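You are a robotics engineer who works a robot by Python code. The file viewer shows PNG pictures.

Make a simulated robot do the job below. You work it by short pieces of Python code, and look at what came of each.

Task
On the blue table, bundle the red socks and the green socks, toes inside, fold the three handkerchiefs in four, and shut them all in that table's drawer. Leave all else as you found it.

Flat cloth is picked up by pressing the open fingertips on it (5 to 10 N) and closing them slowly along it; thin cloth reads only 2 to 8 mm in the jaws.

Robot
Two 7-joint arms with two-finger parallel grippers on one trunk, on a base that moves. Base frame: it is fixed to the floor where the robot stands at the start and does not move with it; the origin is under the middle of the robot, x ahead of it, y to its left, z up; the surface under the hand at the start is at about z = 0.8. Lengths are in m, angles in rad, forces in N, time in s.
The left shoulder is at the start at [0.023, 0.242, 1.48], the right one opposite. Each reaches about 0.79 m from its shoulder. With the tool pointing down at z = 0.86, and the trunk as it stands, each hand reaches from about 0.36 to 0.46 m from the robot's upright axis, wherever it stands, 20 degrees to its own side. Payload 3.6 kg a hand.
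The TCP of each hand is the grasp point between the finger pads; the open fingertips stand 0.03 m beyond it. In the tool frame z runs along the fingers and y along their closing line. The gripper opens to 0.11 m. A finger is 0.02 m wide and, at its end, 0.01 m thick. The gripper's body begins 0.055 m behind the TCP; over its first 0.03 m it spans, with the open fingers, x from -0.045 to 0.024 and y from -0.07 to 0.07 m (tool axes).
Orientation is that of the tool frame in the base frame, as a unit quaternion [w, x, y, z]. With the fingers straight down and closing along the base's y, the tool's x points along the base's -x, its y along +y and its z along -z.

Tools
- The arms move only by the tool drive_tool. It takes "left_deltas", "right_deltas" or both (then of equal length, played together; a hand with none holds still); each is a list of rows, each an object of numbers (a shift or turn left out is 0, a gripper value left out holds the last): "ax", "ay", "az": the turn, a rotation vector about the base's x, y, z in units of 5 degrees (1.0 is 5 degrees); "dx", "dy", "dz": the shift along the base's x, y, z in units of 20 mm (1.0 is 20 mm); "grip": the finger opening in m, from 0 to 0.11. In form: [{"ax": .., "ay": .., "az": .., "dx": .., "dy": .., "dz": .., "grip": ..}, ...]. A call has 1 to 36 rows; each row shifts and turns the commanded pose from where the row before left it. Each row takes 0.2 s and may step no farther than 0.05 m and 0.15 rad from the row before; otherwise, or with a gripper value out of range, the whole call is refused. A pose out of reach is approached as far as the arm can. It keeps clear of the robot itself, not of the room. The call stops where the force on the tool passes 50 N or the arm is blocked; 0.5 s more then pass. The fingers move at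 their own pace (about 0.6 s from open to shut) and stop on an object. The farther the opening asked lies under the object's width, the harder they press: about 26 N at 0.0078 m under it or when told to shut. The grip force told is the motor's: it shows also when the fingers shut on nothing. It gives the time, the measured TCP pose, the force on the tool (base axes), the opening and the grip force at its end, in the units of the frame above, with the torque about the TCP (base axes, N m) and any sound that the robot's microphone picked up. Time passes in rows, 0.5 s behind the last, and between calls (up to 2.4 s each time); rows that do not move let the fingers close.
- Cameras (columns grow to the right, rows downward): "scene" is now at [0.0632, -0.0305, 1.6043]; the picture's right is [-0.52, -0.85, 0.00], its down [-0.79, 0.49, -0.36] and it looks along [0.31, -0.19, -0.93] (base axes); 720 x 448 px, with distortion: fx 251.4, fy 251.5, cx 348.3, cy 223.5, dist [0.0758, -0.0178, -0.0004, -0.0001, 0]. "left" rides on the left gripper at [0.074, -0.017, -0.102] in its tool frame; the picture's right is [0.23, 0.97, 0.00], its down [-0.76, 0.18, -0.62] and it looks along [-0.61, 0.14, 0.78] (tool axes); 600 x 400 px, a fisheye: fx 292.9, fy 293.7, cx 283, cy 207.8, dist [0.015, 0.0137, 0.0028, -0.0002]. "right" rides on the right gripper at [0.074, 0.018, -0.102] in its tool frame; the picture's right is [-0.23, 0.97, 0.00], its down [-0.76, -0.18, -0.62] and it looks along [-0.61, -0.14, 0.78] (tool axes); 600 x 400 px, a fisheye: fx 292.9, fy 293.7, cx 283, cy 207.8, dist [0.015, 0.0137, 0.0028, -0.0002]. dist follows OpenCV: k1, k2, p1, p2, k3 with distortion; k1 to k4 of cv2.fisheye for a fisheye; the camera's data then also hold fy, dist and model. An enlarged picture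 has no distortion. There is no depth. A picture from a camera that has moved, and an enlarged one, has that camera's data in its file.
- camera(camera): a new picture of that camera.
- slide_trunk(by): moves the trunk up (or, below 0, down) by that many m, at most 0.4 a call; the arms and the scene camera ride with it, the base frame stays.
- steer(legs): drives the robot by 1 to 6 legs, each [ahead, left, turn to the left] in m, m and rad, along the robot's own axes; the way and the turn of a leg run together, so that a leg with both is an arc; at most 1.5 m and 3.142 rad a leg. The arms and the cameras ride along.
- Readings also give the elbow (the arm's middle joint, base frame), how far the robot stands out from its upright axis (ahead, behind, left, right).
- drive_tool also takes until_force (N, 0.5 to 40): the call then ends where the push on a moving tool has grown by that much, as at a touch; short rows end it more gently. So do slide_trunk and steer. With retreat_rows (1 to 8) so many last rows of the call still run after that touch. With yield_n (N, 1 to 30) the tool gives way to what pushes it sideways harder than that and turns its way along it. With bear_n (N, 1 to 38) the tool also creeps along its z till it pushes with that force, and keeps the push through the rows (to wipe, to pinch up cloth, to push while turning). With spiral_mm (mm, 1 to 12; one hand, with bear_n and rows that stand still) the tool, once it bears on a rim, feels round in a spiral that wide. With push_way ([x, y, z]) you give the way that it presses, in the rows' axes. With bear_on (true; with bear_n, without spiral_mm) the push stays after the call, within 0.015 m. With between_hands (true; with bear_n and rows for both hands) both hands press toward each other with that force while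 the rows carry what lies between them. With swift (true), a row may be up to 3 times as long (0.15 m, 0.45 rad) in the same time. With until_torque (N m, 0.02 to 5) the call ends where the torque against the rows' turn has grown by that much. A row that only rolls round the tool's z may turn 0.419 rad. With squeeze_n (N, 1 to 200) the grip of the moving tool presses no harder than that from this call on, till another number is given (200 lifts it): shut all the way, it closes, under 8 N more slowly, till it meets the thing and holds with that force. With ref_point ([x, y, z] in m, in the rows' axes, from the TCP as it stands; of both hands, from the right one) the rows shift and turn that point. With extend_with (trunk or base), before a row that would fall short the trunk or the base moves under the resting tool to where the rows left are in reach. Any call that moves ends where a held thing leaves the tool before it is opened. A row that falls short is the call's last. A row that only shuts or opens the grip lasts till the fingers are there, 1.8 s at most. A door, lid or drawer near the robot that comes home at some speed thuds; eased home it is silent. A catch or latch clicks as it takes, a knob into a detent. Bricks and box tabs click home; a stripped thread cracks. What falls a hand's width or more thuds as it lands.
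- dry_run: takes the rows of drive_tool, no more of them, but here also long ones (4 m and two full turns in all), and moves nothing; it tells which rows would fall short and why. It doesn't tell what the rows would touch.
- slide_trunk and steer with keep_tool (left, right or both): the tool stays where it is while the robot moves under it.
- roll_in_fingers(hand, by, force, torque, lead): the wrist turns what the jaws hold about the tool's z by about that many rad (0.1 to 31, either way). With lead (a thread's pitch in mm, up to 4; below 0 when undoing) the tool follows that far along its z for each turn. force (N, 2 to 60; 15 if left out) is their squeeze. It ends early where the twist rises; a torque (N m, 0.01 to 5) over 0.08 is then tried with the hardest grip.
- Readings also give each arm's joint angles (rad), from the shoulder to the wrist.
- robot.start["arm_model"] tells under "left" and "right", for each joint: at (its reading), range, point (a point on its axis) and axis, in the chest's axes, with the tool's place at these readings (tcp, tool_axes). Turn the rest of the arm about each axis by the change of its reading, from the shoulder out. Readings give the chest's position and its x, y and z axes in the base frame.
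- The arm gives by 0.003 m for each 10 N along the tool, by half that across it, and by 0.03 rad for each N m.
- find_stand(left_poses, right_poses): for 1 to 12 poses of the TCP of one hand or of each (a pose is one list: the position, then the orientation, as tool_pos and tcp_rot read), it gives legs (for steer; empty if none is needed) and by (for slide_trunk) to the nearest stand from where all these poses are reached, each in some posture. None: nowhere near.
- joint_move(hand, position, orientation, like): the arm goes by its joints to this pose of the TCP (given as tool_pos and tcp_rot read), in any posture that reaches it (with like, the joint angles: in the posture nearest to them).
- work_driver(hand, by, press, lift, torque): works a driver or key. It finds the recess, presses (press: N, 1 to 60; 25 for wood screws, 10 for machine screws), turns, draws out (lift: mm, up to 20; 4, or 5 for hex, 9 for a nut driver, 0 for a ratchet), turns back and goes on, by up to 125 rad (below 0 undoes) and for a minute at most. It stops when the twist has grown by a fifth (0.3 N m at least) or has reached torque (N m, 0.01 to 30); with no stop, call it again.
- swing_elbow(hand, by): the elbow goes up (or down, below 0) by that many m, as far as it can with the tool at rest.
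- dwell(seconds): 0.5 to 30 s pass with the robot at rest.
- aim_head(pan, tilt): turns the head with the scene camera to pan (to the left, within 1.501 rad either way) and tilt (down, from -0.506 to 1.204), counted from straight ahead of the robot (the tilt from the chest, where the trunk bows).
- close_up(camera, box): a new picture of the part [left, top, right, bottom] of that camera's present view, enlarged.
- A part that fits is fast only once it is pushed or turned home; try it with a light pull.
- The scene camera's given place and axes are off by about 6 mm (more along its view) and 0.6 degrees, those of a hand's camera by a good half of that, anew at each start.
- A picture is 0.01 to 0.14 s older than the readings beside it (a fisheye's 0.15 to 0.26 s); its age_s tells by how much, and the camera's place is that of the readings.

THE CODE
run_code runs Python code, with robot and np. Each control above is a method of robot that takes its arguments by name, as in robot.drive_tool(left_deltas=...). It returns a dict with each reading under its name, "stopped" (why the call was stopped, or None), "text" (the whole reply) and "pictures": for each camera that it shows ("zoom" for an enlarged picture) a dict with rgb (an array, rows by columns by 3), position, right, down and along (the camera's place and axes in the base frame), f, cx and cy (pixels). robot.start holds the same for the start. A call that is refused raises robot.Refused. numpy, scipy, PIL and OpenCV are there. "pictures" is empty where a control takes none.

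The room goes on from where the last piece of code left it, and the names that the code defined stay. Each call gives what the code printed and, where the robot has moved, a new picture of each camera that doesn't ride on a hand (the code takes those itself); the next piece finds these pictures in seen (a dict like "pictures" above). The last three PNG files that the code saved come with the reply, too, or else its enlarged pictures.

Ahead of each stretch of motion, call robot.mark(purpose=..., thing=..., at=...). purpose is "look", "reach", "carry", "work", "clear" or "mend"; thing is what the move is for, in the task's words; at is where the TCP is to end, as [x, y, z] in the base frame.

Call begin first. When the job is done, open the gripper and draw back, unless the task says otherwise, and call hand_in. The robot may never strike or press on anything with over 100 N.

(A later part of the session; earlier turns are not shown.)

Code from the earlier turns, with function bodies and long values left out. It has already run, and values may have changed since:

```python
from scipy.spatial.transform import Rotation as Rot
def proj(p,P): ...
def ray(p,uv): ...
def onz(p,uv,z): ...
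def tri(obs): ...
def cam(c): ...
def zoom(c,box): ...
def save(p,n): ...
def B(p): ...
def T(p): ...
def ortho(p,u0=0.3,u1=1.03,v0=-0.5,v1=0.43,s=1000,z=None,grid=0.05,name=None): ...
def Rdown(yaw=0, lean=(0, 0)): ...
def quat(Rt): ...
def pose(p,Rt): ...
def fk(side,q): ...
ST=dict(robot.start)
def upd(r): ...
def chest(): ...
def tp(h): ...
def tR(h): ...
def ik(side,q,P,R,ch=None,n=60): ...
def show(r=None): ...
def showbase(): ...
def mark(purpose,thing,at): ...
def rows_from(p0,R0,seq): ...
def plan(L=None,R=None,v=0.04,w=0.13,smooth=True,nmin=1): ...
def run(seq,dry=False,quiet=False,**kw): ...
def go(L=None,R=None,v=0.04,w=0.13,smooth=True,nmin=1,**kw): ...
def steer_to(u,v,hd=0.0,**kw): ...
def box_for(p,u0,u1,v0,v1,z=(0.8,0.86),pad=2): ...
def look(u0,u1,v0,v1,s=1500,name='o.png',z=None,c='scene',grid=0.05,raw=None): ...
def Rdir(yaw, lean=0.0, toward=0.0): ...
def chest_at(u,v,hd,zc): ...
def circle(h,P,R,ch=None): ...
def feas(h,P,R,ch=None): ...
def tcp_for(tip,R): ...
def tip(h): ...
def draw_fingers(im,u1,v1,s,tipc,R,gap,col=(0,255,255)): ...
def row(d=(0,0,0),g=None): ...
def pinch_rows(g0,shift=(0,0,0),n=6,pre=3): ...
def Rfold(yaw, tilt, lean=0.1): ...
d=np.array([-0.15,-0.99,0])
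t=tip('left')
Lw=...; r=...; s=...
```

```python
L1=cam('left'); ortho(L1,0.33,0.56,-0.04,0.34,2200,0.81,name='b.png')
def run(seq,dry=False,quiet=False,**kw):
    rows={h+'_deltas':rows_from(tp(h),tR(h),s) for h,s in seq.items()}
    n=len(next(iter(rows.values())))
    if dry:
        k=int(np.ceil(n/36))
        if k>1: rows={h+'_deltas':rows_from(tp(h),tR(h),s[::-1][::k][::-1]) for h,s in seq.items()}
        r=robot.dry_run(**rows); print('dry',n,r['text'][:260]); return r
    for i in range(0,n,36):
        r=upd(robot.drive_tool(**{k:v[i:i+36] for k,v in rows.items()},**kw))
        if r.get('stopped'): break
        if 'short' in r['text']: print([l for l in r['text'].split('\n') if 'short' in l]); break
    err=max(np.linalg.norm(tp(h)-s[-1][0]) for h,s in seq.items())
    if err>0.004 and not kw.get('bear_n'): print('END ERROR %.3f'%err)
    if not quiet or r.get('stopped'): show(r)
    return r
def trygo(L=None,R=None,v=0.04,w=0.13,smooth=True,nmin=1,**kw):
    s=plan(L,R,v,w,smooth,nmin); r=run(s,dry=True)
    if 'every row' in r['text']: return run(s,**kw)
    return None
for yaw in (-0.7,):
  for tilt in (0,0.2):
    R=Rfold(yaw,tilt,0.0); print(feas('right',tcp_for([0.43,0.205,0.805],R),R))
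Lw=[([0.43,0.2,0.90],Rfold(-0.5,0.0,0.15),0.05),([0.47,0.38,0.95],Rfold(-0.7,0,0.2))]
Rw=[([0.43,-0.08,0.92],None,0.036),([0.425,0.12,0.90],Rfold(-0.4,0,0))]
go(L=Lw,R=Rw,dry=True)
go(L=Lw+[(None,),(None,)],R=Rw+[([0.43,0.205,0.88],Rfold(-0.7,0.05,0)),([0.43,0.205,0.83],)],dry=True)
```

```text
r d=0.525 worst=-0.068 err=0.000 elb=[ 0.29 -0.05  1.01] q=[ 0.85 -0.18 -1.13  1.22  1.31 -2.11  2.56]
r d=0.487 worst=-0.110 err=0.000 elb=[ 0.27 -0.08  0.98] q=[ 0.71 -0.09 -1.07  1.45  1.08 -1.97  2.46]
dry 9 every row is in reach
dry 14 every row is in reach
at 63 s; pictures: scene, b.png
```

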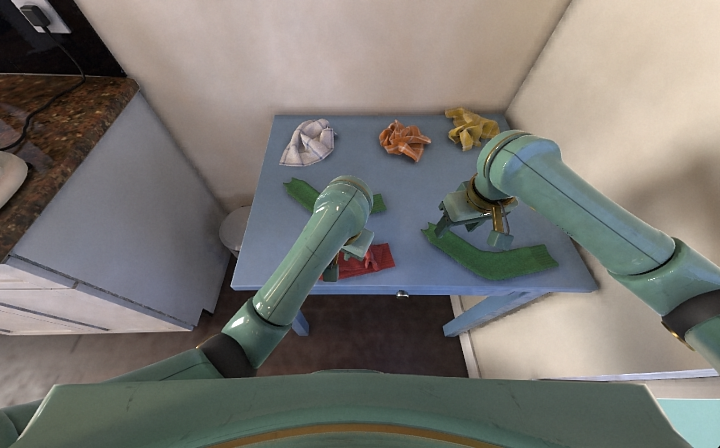

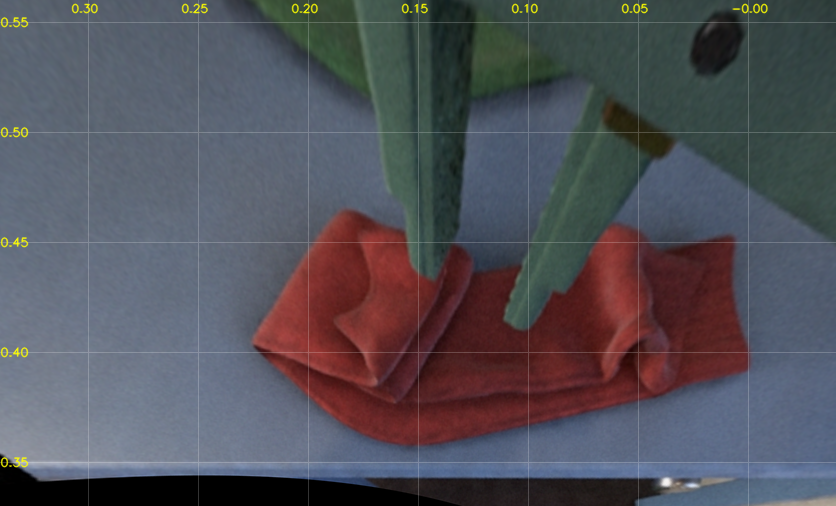

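```python
e=np.array([0.555,0.832,0]); g0=0.032; yaw=-0.588
RR=Rfold(yaw,-0.08,0.0); print(RR[:,1])
c=np.array([0.433,0.205,0.805])+e*(-0.021+g0/2)
mark('reach','red socks',tcp_for(c,RR))
Lw=[([0.43,0.2,0.90],Rfold(-0.5,0.0,0.15),0.05),([0.47,0.38,0.95],Rfold(-0.7,0,0.2)),([0.48,0.42,0.96],),(None,)]
Rw=[([0.43,-0.08,0.92],None,g0),([0.425,0.12,0.90],Rfold(-0.4,0,0)),(tcp_for(c+[0,0,0.045],RR),RR),(tcp_for(c+[0,0,0.012],RR),)]
r=trygo(L=Lw,R=Rw,v=[0.04,0.04,0.035,0.02])
R1=cam('right'); im=ortho(R1,0.33,0.56,-0.04,0.34,2200,0.81); draw_fingers(im,0.56,0.34,2200,c,RR,g0); save(im,'a.png')
save(zoom('right',[100,30,480,280]),'r.png')
```

```text
[ 0.5529  0.8294 -0.0799]
dry 14 every row is in reach
left p [0.4791 0.4202 0.9597] z [ 0.15 -0.13 -0.98] y [ 0.64  0.77 -0.  ] F [ 0.1 -0.5  0.2] gap 0.0504 gf 0.1 elb [0.213 0.596 1.081] q [ 0.72  0.96 -0.58  1.94  1.82 -2.02  0.64]
right p [0.4317 0.202  0.8468] z [-0.04 -0.07 -1.  ] y [ 0.55  0.83 -0.08] F [ 0.  -0.1  0.3] gap 0.0315 gf 0.0 elb [ 0.314 -0.046  1.033] q [ 0.96 -0.2  -1.23  1.16  1.49 -2.16  2.53]
at 68 s; pictures: scene, a.png, r.png
```

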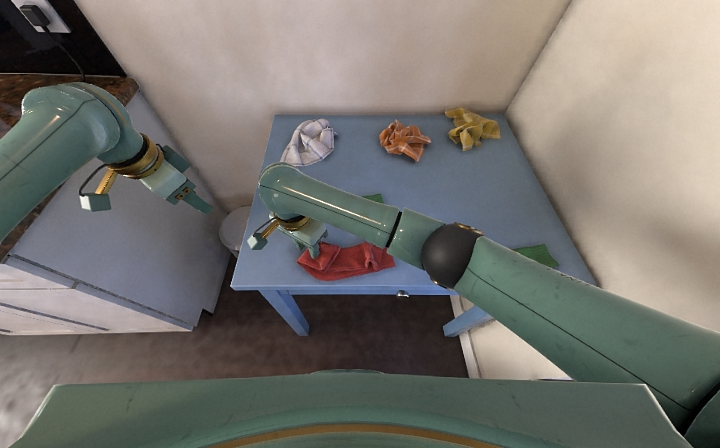

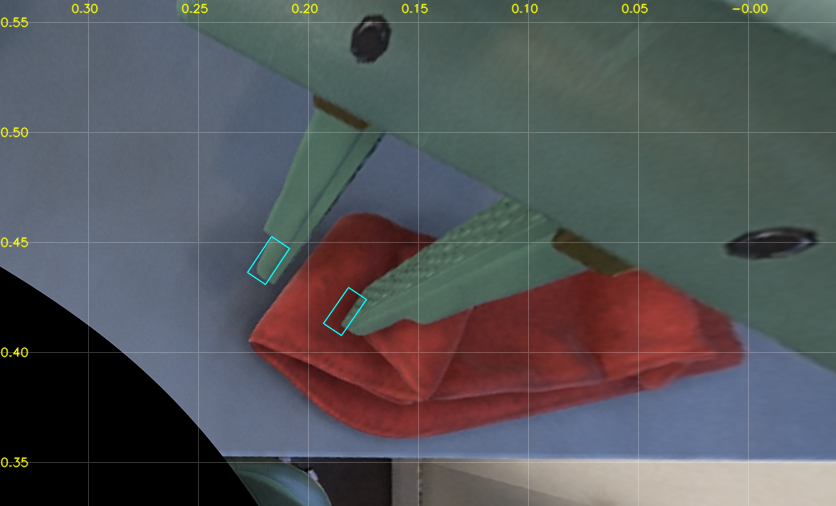

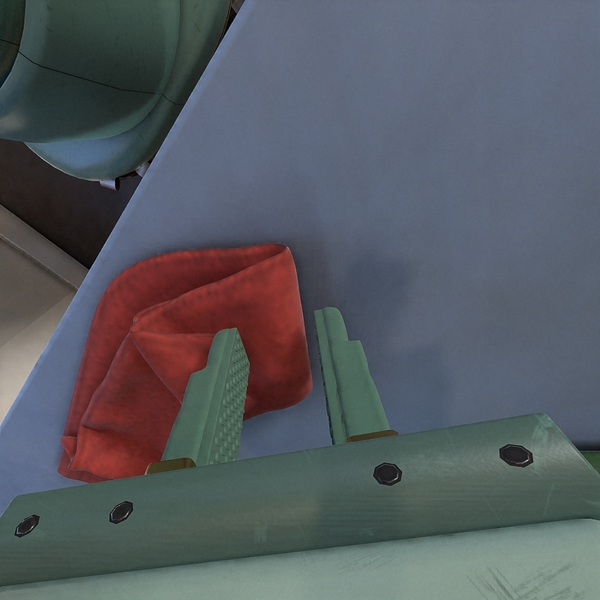

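```python
mark('work','red socks',tcp_for([0.412,0.10,0.825],RR))
r=upd(robot.drive_tool(right_deltas=pinch_rows(g0,-0.012*e,n=5,pre=7),bear_n=7)); show(r); print(tip('right'))
save(zoom('right',[140,50,440,250]),'l.png')
if ST['right_finger_gap']>0.003:
    Ra=Rfold(-0.5,0.15,0); Rb=Rfold(-0.3,0.45,0); Rc=Rfold(-0.1,0.75,0)
    Rw=[(tcp_for([0.420,0.178,0.832],Ra),Ra),(tcp_for([0.413,0.148,0.850],Rb),Rb),(tcp_for([0.410,0.117,0.842],Rc),Rc),(tcp_for([0.410,0.107,0.828],Rc),Rc)]
    trygo(R=Rw,v=0.018,w=0.11)
save(zoom('right',[100,30,480,280]),'r.png')
ZS=look(0.3,0.56,-0.04,0.34,2200,'a.png',z=0.808)
```

```text
left p [0.4788 0.4202 0.9599] z [ 0.15 -0.13 -0.98] y [ 0.64  0.77 -0.  ] F [-0.  -0.4  0. ] gap 0.0504 gf 0.1 elb [0.213 0.596 1.081] q [ 0.72  0.96 -0.58  1.94  1.82 -2.02  0.64]
right p [0.4253 0.1922 0.8361] z [-0.05 -0.07 -1.  ] y [ 0.56  0.83 -0.08] F [0.2 1.3 6.8] gap 0.003 gf 26.0 elb [ 0.311 -0.057  1.025] q [ 0.93 -0.16 -1.24  1.21  1.48 -2.15  2.53]
[0.424  0.1901 0.8062]
at 71 s; pictures: scene, l.png, r.png, a.png
```

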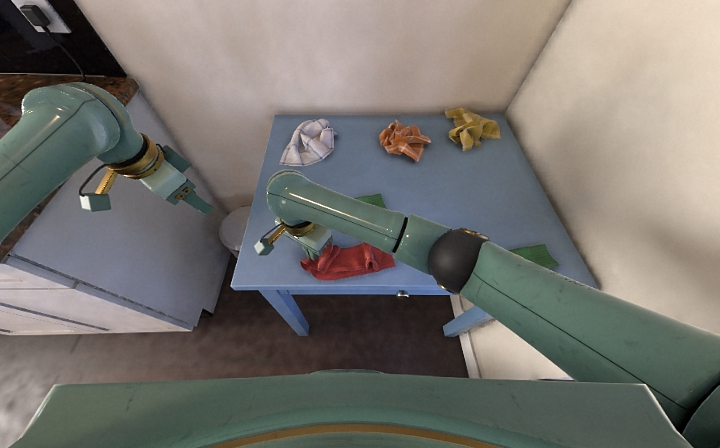

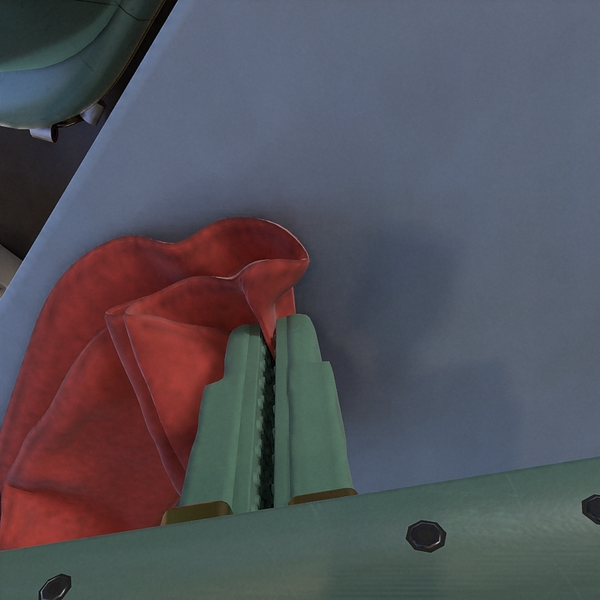

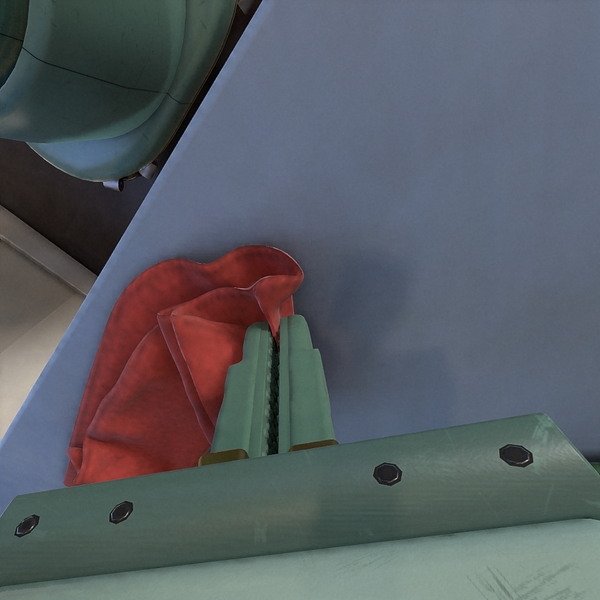

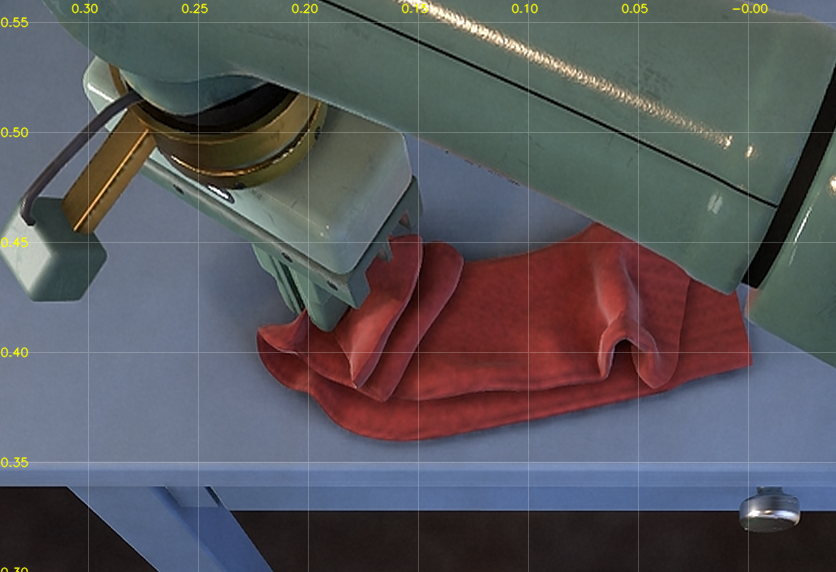

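```python
Ra=Rfold(-0.5,0.15,0); Rb=Rfold(-0.3,0.45,0); Rc=Rfold(-0.15,0.7,0)
Rw=[(tcp_for([0.422,0.182,0.838],Ra),Ra),(tcp_for([0.415,0.150,0.860],Rb),Rb),(tcp_for([0.411,0.115,0.850],Rc),Rc)]
trygo(R=Rw,v=0.018,w=0.11)
save(zoom('right',[100,30,480,280]),'r.png'); save(zoom('left',[0,0,300,200]),'l.png')
ZS=look(0.3,0.56,-0.04,0.34,2200,'a.png',z=0.808)
```

```text
dry 10 every row is in reach
left p [0.479  0.42   0.9598] z [ 0.15 -0.13 -0.98] y [ 0.64  0.77 -0.  ] F [ 0.3 -0.3 -0.1] gap 0.0504 gf 0.1 elb [0.213 0.596 1.081] q [ 0.72  0.96 -0.58  1.94  1.82 -2.02  0.64]
right p [0.4079 0.0942 0.8705] z [ 0.1   0.64 -0.76] y [0.11 0.75 0.65] F [-0.4 -0.1  0.6] gap 0.0028 gf 25.8 elb [ 0.225 -0.263  0.979] q [ 0.58  0.51 -0.95  1.95  1.33 -1.33  1.52]
at 73 s; pictures: scene, r.png, l.png, a.png
```

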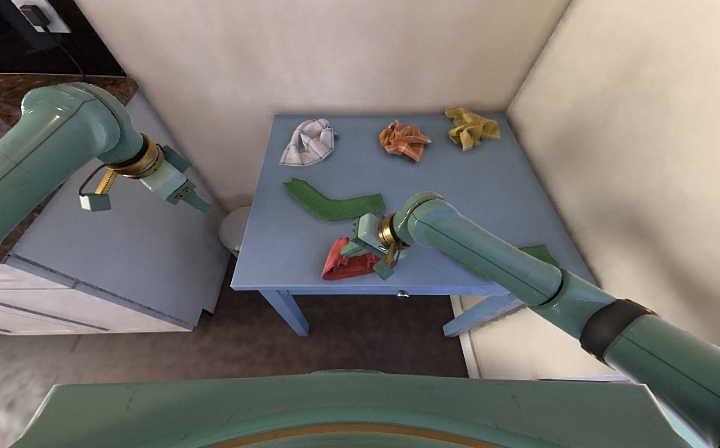

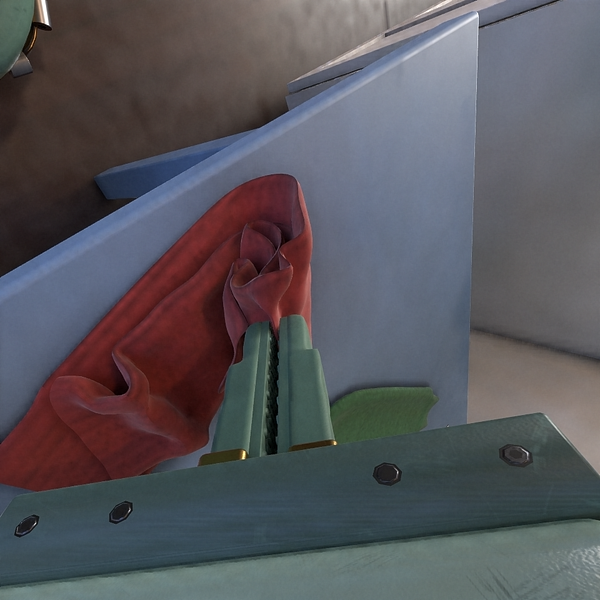

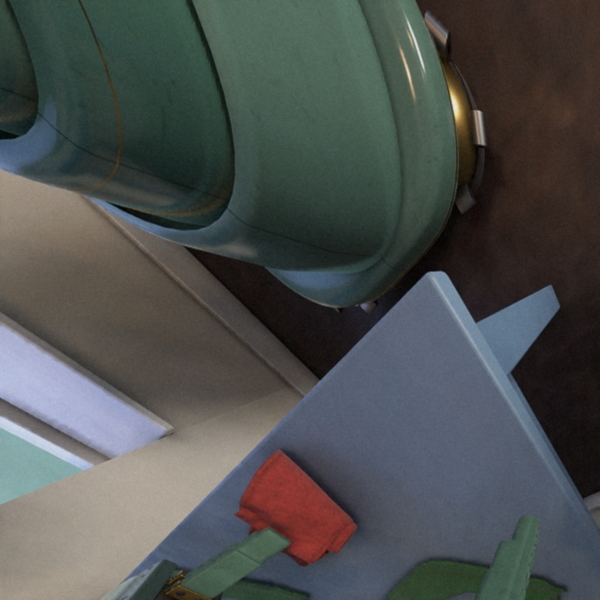

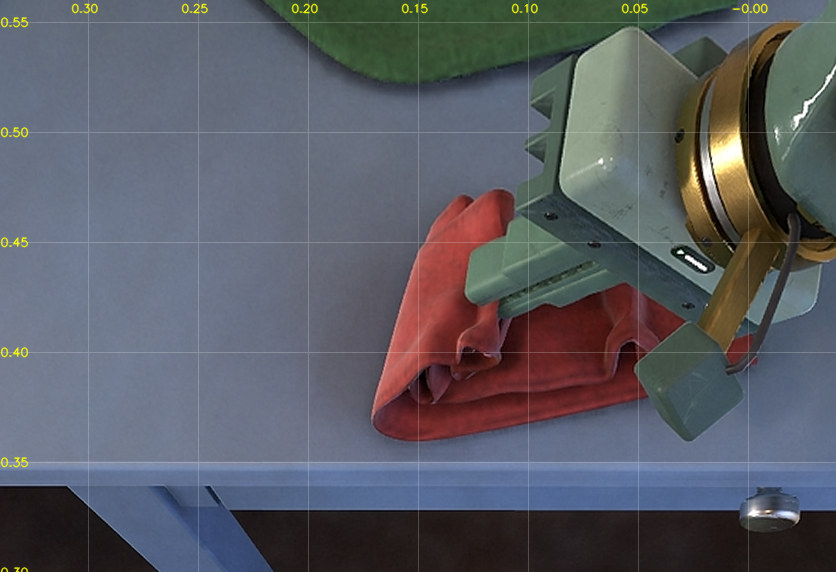

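```python
Rd=Rfold(-0.05,0.75,0)
mark('work','red socks',tcp_for([0.409,0.098,0.823],Rd))
go(R=[(tcp_for([0.409,0.102,0.836],Rd),Rd),(tcp_for([0.409,0.097,0.823],Rd),Rd)],v=0.012,quiet=True)
t=tip('right'); mark('clear','red socks',[0.425,0.0,0.89])
Re=Rfold(0.0,0.6,0); Rf=Rfold(0.18,0.1,0.0)
Rw=[(tcp_for(t+[0,-0.002,0.004],Rd),Rd,0.016),(tcp_for(t+[0,-0.004,0.006],Rd),Rd),(tcp_for(t+[0,-0.025,0.02],Rd),Rd),(tcp_for(t+[0.005,-0.05,0.04],Re),Re,0.05),(tcp_for([0.424,0.015,0.86],Rf),Rf)]
trygo(R=Rw,v=[0.01,0.002,0.02,0.03,0.04])
R1=cam('right'); im=ortho(R1,0.33,0.56,-0.06,0.25,2400,0.81,name='b.png')
save(zoom('right',[100,30,480,280]),'r.png')
ZS=look(0.3,0.56,-0.06,0.25,2400,'a.png',z=0.81)
```

```text
dry 12 every row is in reach
left p [0.4792 0.42   0.9598] z [ 0.15 -0.13 -0.98] y [ 0.64  0.77 -0.  ] F [ 0.2 -0.4  0. ] gap 0.0504 gf 0.0 elb [0.213 0.596 1.081] q [ 0.72  0.96 -0.58  1.94  1.82 -2.02  0.64]
right p [0.4251 0.0119 0.8909] z [-0.02  0.09 -1.  ] y [-0.18  0.98  0.09] F [ 0.1  0.  -0.1] gap 0.0499 gf 0.0 elb [ 0.309 -0.269  1.059] q [ 1.02  0.54 -1.25  1.9   1.72 -1.98  1.7 ]
at 77 s; pictures: scene, b.png, r.png, a.png
```

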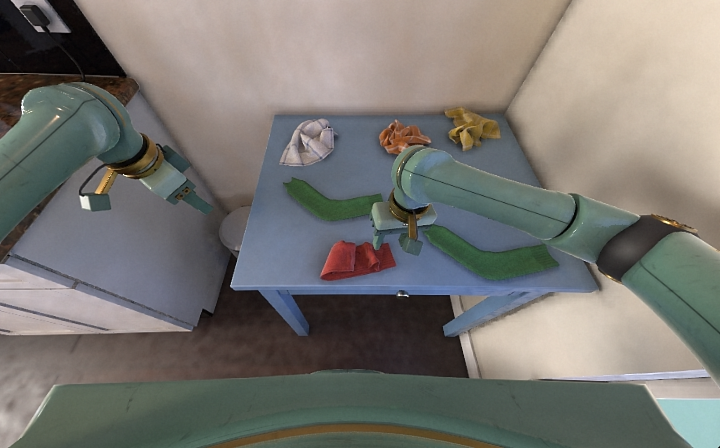

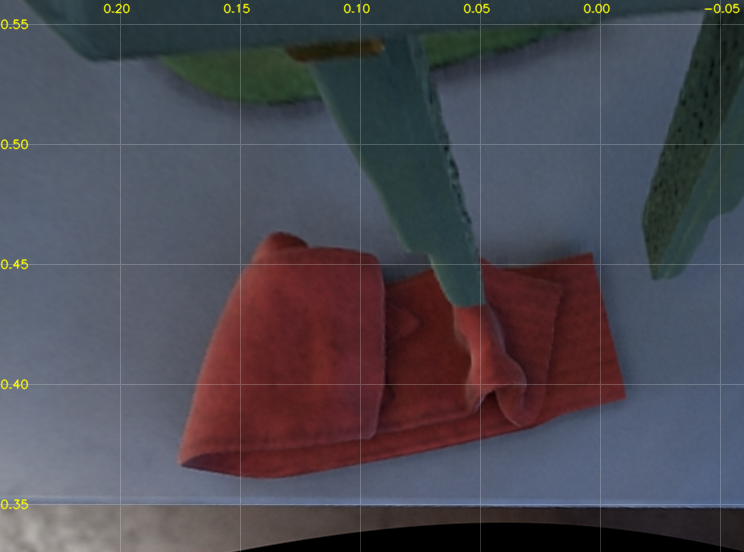

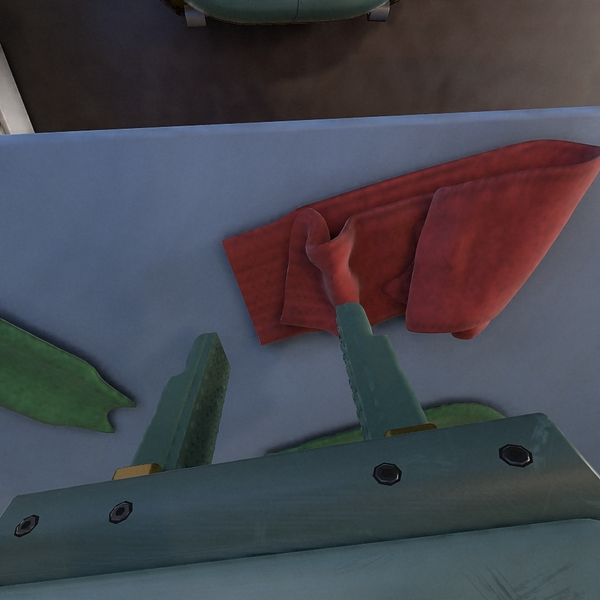

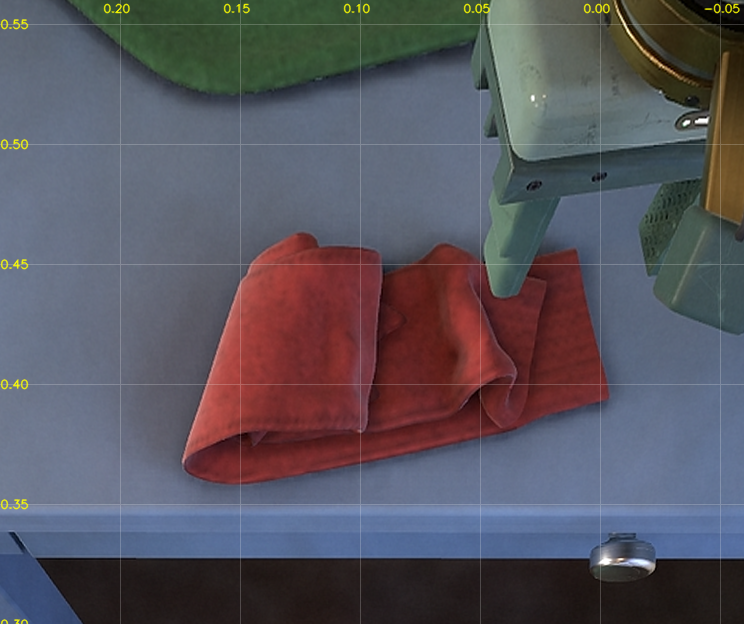

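```python
yaw=0.15; RR=Rfold(yaw,0.07,0.0); y=Rdown(yaw)[:,1]; g0=0.047
c=np.array([0.421,-0.004,0.803])+y*(-0.007+g0/2)
mark('reach','red socks',tcp_for(c,RR))
go(R=[(tcp_for(c+[0,0,0.012],RR),RR,g0)],v=0.02,quiet=True)
mark('work','red socks',tcp_for(c,RR))
r=upd(robot.drive_tool(right_deltas=pinch_rows(g0,0*y,n=6,pre=7),bear_n=7)); show(r); print(tip('right'))
save(zoom('right',[140,50,500,290]),'r.png')
ZS=look(0.3,0.56,-0.06,0.25,2400,'a.png',z=0.81)
```

```text
left p [0.4786 0.4202 0.9601] z [ 0.15 -0.13 -0.98] y [ 0.64  0.76 -0.  ] F [ 0.  -0.3 -0.1] gap 0.0504 gf 0.0 elb [0.213 0.596 1.081] q [ 0.72  0.96 -0.58  1.94  1.82 -2.02  0.64]
right p [0.4189 0.0129 0.8341] z [-0.01  0.08 -1.  ] y [-0.15  0.99  0.08] F [-0.6  0.9  7.9] gap 0.0051 gf 26.1 elb [ 0.291 -0.261  1.031] q [ 0.91  0.51 -1.27  1.82  1.54 -1.87  1.63]
[0.4185 0.0153 0.8042]
at 83 s; pictures: scene, r.png, a.png
```

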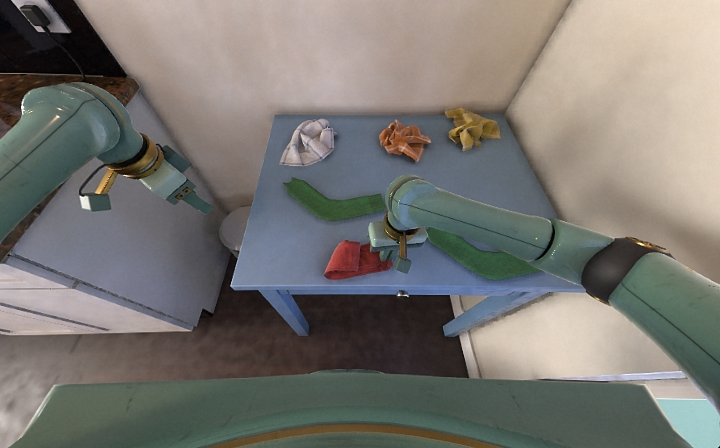

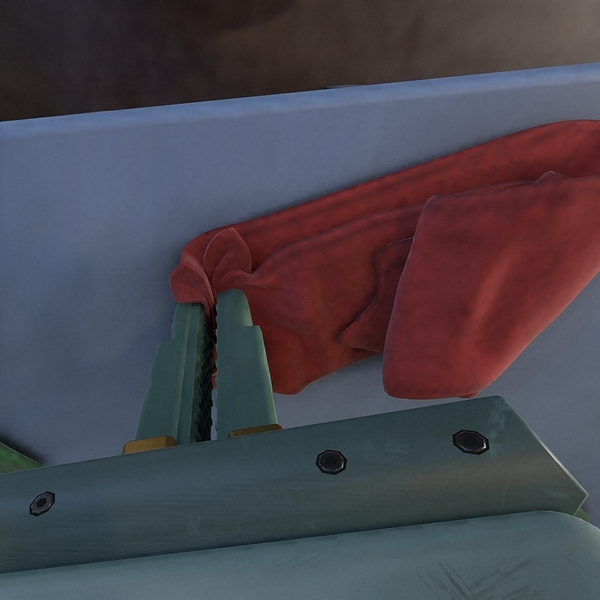

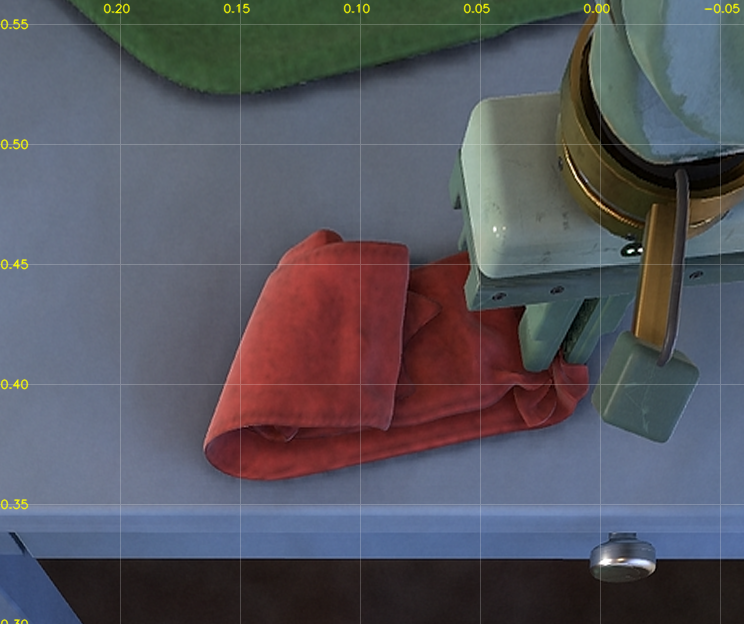

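```python
mark('work','red socks',[0.415,0.13,0.855])
for tl in (0.65,0.5,0.35):
    Ra=Rfold(0.1,-0.1,0.05); Rb=Rfold(0.03,-tl*0.55,0.1); Rc=Rfold(-0.08,-tl,0.12)
    Rw=[(tcp_for([0.418,0.030,0.835],Ra),Ra),(tcp_for([0.414,0.065,0.858],Rb),Rb),(tcp_for([0.413,0.100,0.852],Rc),Rc),(tcp_for([0.414,0.118,0.832],Rc),Rc)]
    s=plan(R=Rw,v=0.018,w=0.11)
    t=np.array([0.414,0.118,0.832])
    r=go(R=Rw+[(tcp_for(t+[0,0.03,0.015],Rc),)],v=0.018,w=0.11,dry=True)
    if 'every row' in r['text']: print(tl); run(s); break
save(zoom('right',[100,30,480,280]),'r.png'); save(zoom('left',[0,60,300,260]),'l.png')
ZS=look(0.3,0.56,-0.06,0.25,2400,'a.png',z=0.81)
```

```text
dry 13 every row is in reach
0.65
left p [0.4791 0.4199 0.9599] z [ 0.15 -0.13 -0.98] y [ 0.64  0.77 -0.  ] F [-0.  -0.2  0.3] gap 0.0504 gf 0.0 elb [0.213 0.596 1.081] q [ 0.72  0.96 -0.58  1.94  1.82 -2.02  0.64]
right p [0.4116 0.1351 0.8528] z [ 0.07 -0.61 -0.79] y [ 0.06  0.79 -0.61] F [ 0.2 -0.4  0.8] gap 0.0046 gf 26.2 elb [ 0.344 -0.014  1.104] q [ 1.28 -0.3  -1.88  1.07  2.1  -2.42  2.44]
at 88 s; pictures: scene, r.png, l.png, a.png
```

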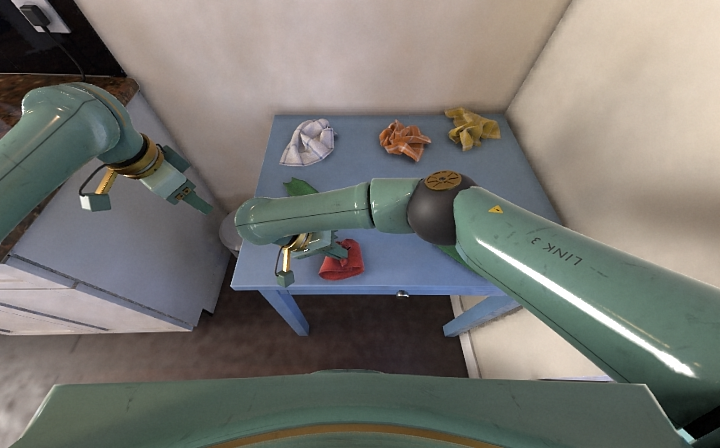

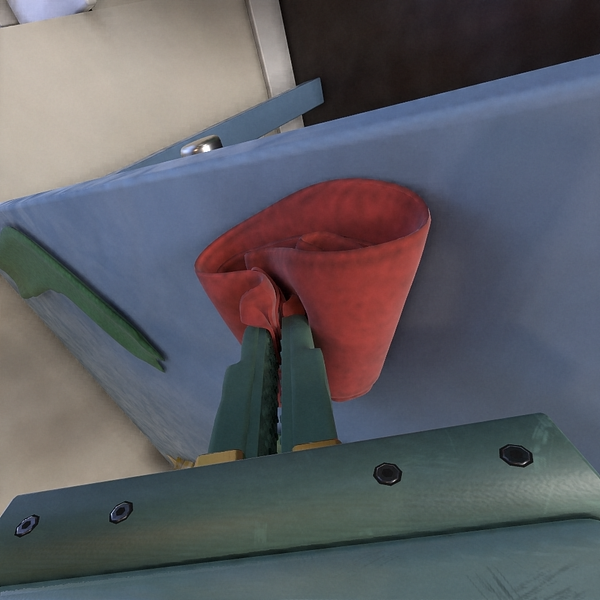

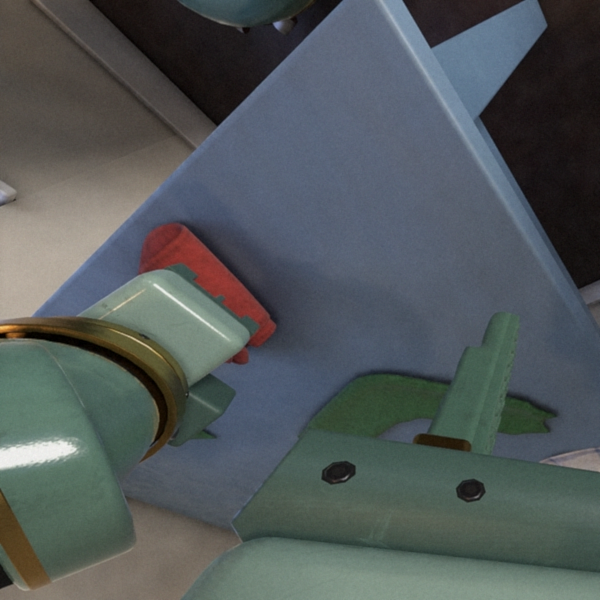

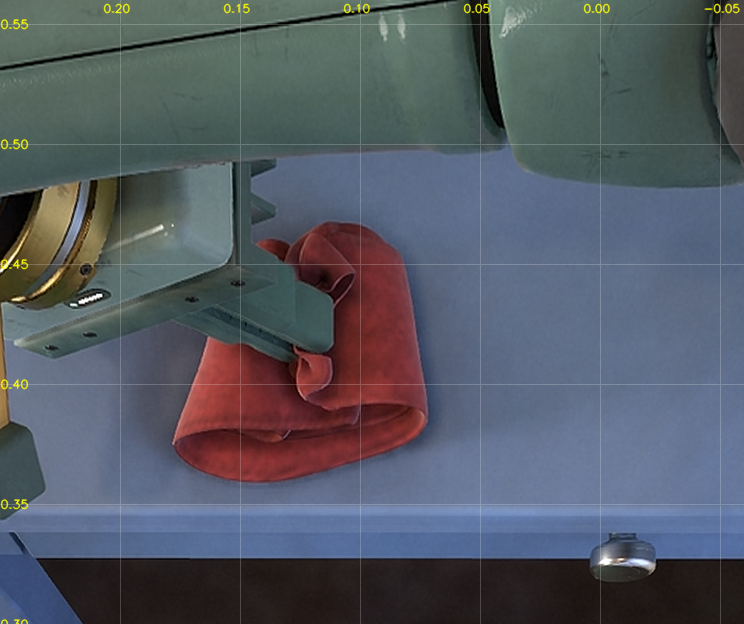

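```python
mark('work','red socks',[0.415,0.15,0.855])
t=np.array([0.415,0.136,0.828])
go(R=[(tcp_for([0.415,0.130,0.835],Rc),),(tcp_for(t,Rc),)],v=0.007,quiet=True)
mark('clear','red socks',[0.43,0.03,0.93])
Rg=Rfold(-0.08,-0.5,0.12)
Rw=[(tcp_for(t+[0,0.002,0.004],Rc),Rc,0.016),(tcp_for(t+[0,0.004,0.006],Rc),Rc),(tcp_for(t+[0,0.022,0.018],Rg),Rg),(tcp_for(t+[0,0.03,0.05],Rg),Rg),([0.44,0.03,0.93],Rfold(0.2,0,0.1),0.05)]
trygo(R=Rw,v=[0.01,0.002,0.015,0.03,0.04])
save(zoom('right',[200,0,600,280]),'r.png'); save(zoom('left',[0,60,300,260]),'l.png')
ZS=look(0.3,0.56,-0.06,0.25,2400,'a.png',z=0.81)
```

```text
dry 12 every row is in reach
left p [0.4792 0.4206 0.9595] z [ 0.15 -0.13 -0.98] y [ 0.64  0.77 -0.  ] F [ 0.4 -0.1  0.4] gap 0.0504 gf 0.1 elb [0.213 0.596 1.081] q [ 0.72  0.96 -0.58  1.94  1.82 -2.02  0.64]
right p [0.4404 0.0295 0.93  ] z [ 0.1   0.02 -0.99] y [-0.2   0.98  0.  ] F [ 0.2  0.1 -0.1] gap 0.0497 gf 0.0 elb [ 0.337 -0.25   1.087] q [ 1.16  0.47 -1.32  1.94  1.75 -2.08  1.86]
at 92 s; pictures: scene, r.png, l.png, a.png
```

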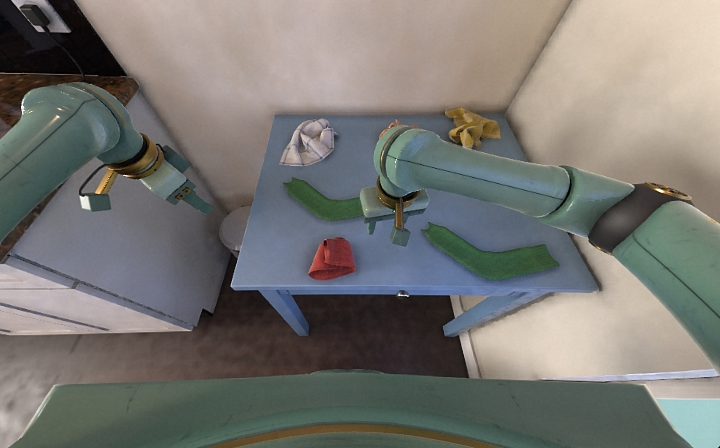

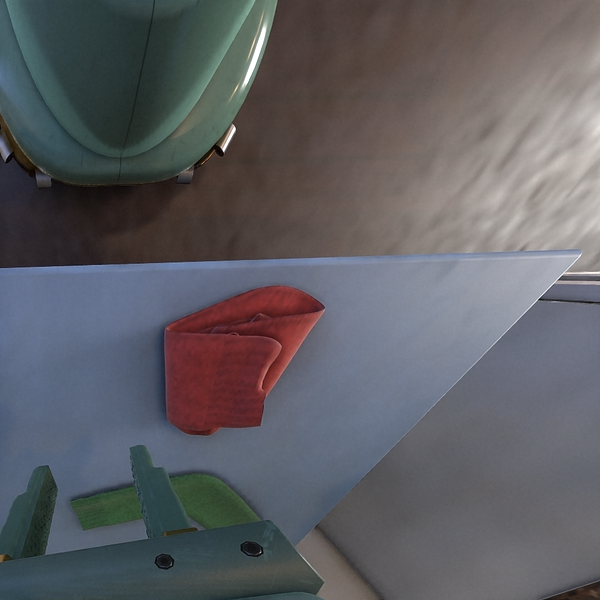

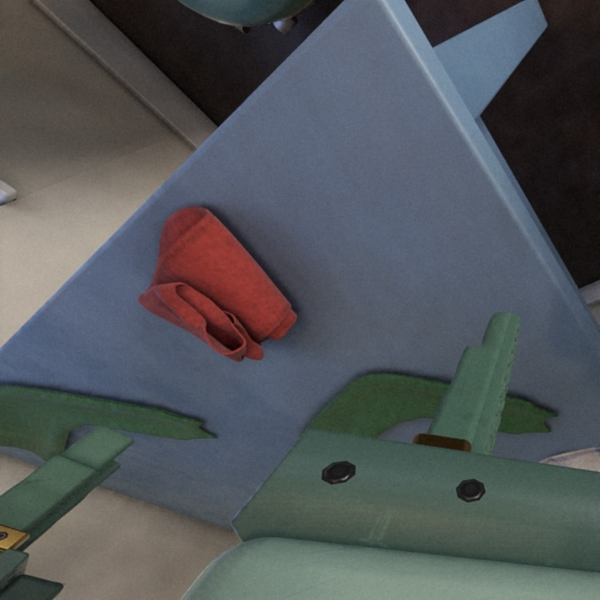

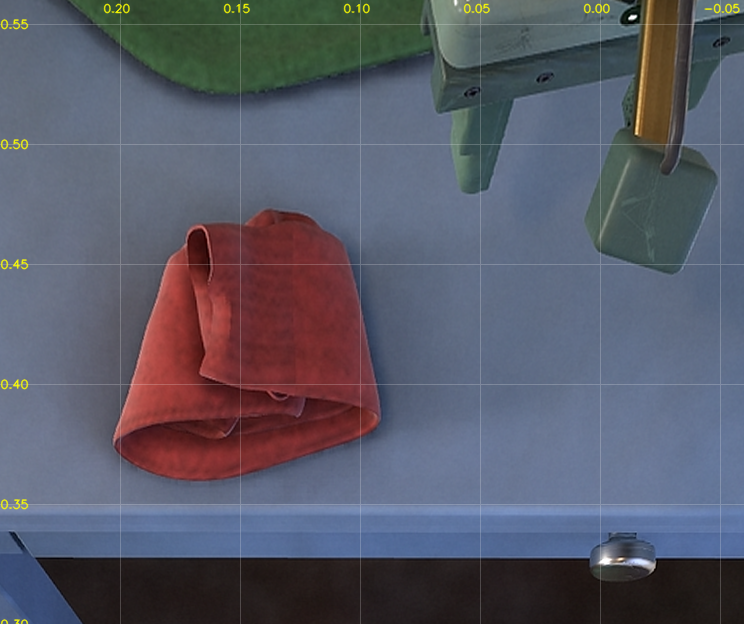

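```python
def chest_at(u,v,hd,zc):
    d=1.4795-zc; bow=np.interp(d,[0,0.149,0.167,0.252,0.6],[0.008,0.0495,0.059,0.1135,0.34]); off=np.interp(d,[0,0.149,0.167,0.252,0.6],[0.005,0.021,0.025,0.042,0.11])
    C=Rot.from_rotvec([0,0,hd]).as_matrix()@Rot.from_rotvec([0,bow,0]).as_matrix()
    return np.array([u+off*np.cos(hd),v+off*np.sin(hd),zc]),C
ZG=look(0.33,0.56,-0.42,-0.04,2200,'a.png',z=0.803)
ZG2=look(0.5,0.72,-0.04,0.34,2200,'b.png',z=0.803)
for st in [(0.0,0.11,-0.33,1.228),(-0.03,0.12,-0.36,1.228),(-0.03,0.14,-0.42,1.228)]:
    ch=chest_at(*st); print(st)
    print(' ',feas('left',[0.487,-0.113,0.83],Rdir(-0.75,0.1,-0.75),ch))
    for P in ([0.36,-0.1,0.93],[0.39,-0.2,0.92],[0.42,-0.28,0.9],[0.428,-0.36,0.87],[0.428,-0.36,0.83],[0.45,-0.31,0.91]):
        print(' ',feas('right',P,Rdir(0.2),ch))
```

```text
(0.0, 0.11, -0.33, 1.228)
  l d=0.576 worst=0.039 err=0.000 elb=[0.34 0.16 1.06] q=[ 1.03 -0.2  -1.03  0.79  1.16 -1.72  0.94]
  r d=0.397 worst=-0.343 err=0.000 elb=[ 0.19 -0.33  1.09] q=[ 1.17  0.46 -1.31  1.9   1.88 -2.14  1.55]
  r d=0.431 worst=-0.380 err=0.000 elb=[ 0.15 -0.36  1.09] q=[ 1.12  0.61 -1.18  1.75  1.83 -2.08  1.19]
  r d=0.482 worst=-0.386 err=0.000 elb=[ 0.14 -0.37  1.09] q=[ 1.09  0.63 -1.09  1.48  1.75 -1.99  0.85]
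  r d=0.527 worst=-0.388 err=0.000 elb=[ 0.14 -0.37  1.09] q=[ 1.07  0.64 -1.02  1.21  1.66 -1.86  0.51]
  r d=0.541 worst=-0.376 err=0.000 elb=[ 0.14 -0.36  1.07] q=[ 1.03  0.59 -1.03  1.11  1.57 -1.74  0.41]
  r d=0.516 worst=-0.376 err=0.000 elb=[ 0.16 -0.36  1.1 ] q=[ 1.15  0.57 -1.05  1.28  1.74 -1.99  0.71]
(-0.03, 0.12, -0.36, 1.228)
  l d=0.594 worst=0.068 err=0.000 elb=[0.32 0.14 1.08] q=[ 1.13 -0.26 -1.    0.53  1.14 -1.58  0.78]
  r d=0.432 worst=-0.322 err=0.000 elb=[ 0.16 -0.31  1.09] q=[ 1.18  0.38 -1.28  1.74  1.86 -2.13  1.43]
  r d=0.468 worst=-0.354 err=0.000 elb=[ 0.13 -0.33  1.09] q=[ 1.15  0.5  -1.16  1.56  1.81 -2.08  1.08]
  r d=0.519 worst=-0.354 err=0.000 elb=[ 0.14 -0.33  1.09] q=[ 1.14  0.49 -1.07  1.26  1.71 -1.98  0.73]
  r d=0.563 worst=-0.347 err=0.000 elb=[ 0.14 -0.33  1.09] q=[ 1.15  0.47 -1.01  0.92  1.6  -1.82  0.35]
  r d=0.576 worst=-0.330 err=0.000 elb=[ 0.15 -0.31  1.08] q=[ 1.12  0.41 -1.03  0.79  1.52 -1.69  0.24]
  r d=0.554 worst=-0.335 err=0.000 elb=[ 0.16 -0.32  1.11] q=[ 1.22  0.41 -1.04  1.01  1.67 -1.96  0.55]
(-0.03, 0.14, -0.42, 1.228)
  l d=0.595 worst=0.076 err=0.000 elb=[0.32 0.14 1.09] q=[ 1.14 -0.24 -0.98  0.51  1.14 -1.57  0.8 ]
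  r d=0.445 worst=-0.306 err=0.000 elb=[ 0.14 -0.29  1.09] q=[ 1.18  0.34 -1.27  1.68  1.85 -2.14  1.34]
  r d=0.486 worst=-0.330 err=0.000 elb=[ 0.12 -0.31  1.09] q=[ 1.17  0.43 -1.15  1.46  1.79 -2.08  0.98]
  r d=0.540 worst=-0.324 err=0.000 elb=[ 0.13 -0.3   1.09] q=[ 1.18  0.4  -1.07  1.12  1.67 -1.96  0.61]
  r d=0.585 worst=-0.303 err=0.000 elb=[ 0.15 -0.29  1.11] q=[ 1.23  0.33 -1.02  0.68  1.55 -1.77  0.18]
  r d=0.598 worst=-0.273 err=0.000 elb=[ 0.17 -0.26  1.1 ] q=[ 1.22  0.23 -1.03  0.45  1.48 -1.6   0.01]
  r d=0.575 worst=-0.297 err=0.000 elb=[ 0.16 -0.28  1.12] q=[ 1.27  0.29 -1.03  0.81  1.62 -1.91  0.4 ]
at 92 s; pictures: a.png, b.png
```

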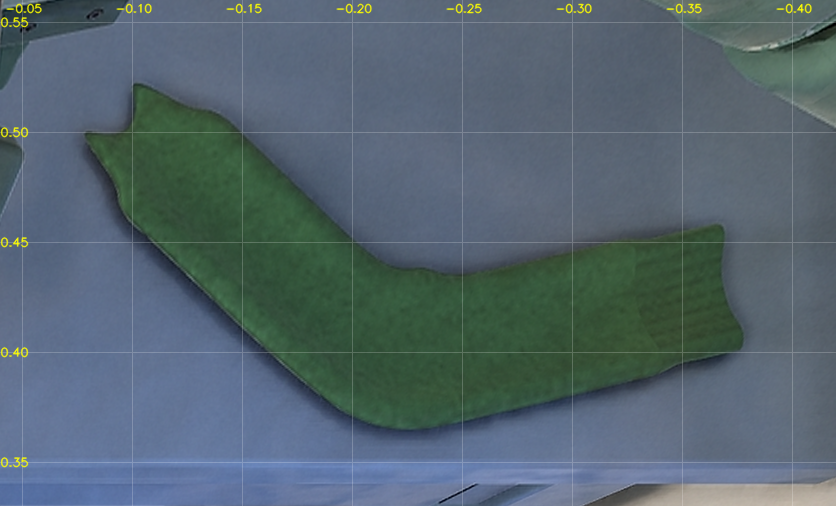

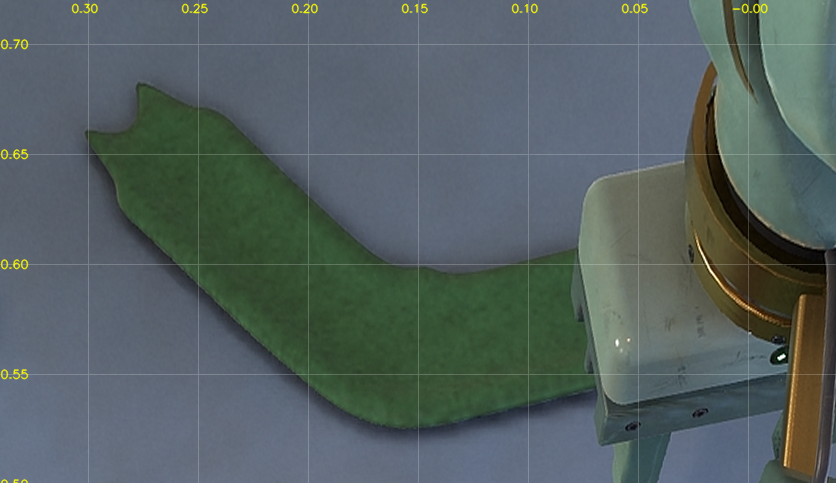

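```python
mark('reach','green socks',[0.43,-0.36,0.87])
steer_to(-0.02,0.125,-0.39)
e=np.array([0.675,0.738,0]); f=np.array([0.16,-0.987,0]); g0=0.034
RL=Rfold(-0.74,-0.02,0.2); RR=Rfold(0.16,0.02,0.08)
cl=np.array([0.502,-0.103,0.802])+e*(0.007-g0/2); cr=np.array([0.429,-0.373,0.802])+f*(0.008-g0/2)
Lw=[(tcp_for(cl+[0.0,0.1,0.10],RL),RL,g0),(tcp_for(cl+[0,0,0.04],RL),RL)]
Rw=[(tcp_for(cr+[0,0.09,0.085],RR),RR,g0),(tcp_for(cr+[0,0.005,0.04],RR),RR)]
print(feas('right',Rw[0][0],RR));print(feas('right',Rw[1][0],RR))
r=go(L=Lw+[(tcp_for(cl,RL),)],R=Rw+[(tcp_for(cr,RR),)],dry=True)
if 'every row' in r['text']: go(L=Lw,R=Rw,v=[0.04,0.03])
L1=cam('left');R1=cam('right');ims=[]
for p in (L1,R1):
    im=ortho(p,0.34,0.56,-0.48,-0.04,2000,0.803)
    draw_fingers(im,0.56,-0.04,2000,cl,RL,g0);draw_fingers(im,0.56,-0.04,2000,cr,RR,g0); ims.append(im)
save(np.vstack(ims),'a.png')
```

```text
left p [0.5221 0.2461 0.9601] z [ 0.09 -0.18 -0.98] y [ 0.88  0.47 -0.  ] F [-0.   0.1 -0.2] gap 0.0504 gf 0.1 elb [0.341 0.509 1.081] q [ 0.72  0.96 -0.58  1.94  1.82 -2.02  0.64]
right p [ 0.3405 -0.1019  0.93  ] z [ 0.1  -0.02 -0.99] y [ 0.19  0.98 -0.  ] F [ 0.2 -0.1  0. ] gap 0.0497 gf 0.1 elb [ 0.141 -0.323  1.087] q [ 1.16  0.47 -1.32  1.94  1.75 -2.08  1.87]
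base [-0.0184  0.1288] hd -0.375 out [0.5, 0.32, 0.57, 0.42] chest [0.0199 0.1127 1.2272] bow [ 0.9214 -0.3716 -0.1137] [-0.34, 0.423] [0.002, 0.998]
r d=0.505 worst=-0.360 err=0.000 elb=[ 0.13 -0.34  1.09] q=[ 1.14  0.53 -1.04  1.35  1.7  -1.94  0.76]
r d=0.550 worst=-0.358 err=0.000 elb=[ 0.12 -0.34  1.09] q=[ 1.11  0.53 -0.98  1.04  1.6  -1.76  0.37]
dry 12 every row is in reach
left p [ 0.4916 -0.1053  0.8712] z [ 0.13 -0.15 -0.98] y [ 0.67  0.74 -0.02] F [-0.2  0.2 -0.2] gap 0.0345 gf 0.1 elb [0.354 0.19  1.058] q [ 1.07 -0.06 -1.02  1.    1.21 -1.76  1.05]
right p [ 0.4248 -0.3603  0.8717] z [ 0.07  0.03 -1.  ] y [-0.16  0.99  0.02] F [-0.2  0.4  0.2] gap 0.0338 gf 0.0 elb [ 0.123 -0.339  1.086] q [ 1.11  0.53 -0.98  1.04  1.6  -1.76  0.37]
at 97 s; pictures: scene, a.png
```

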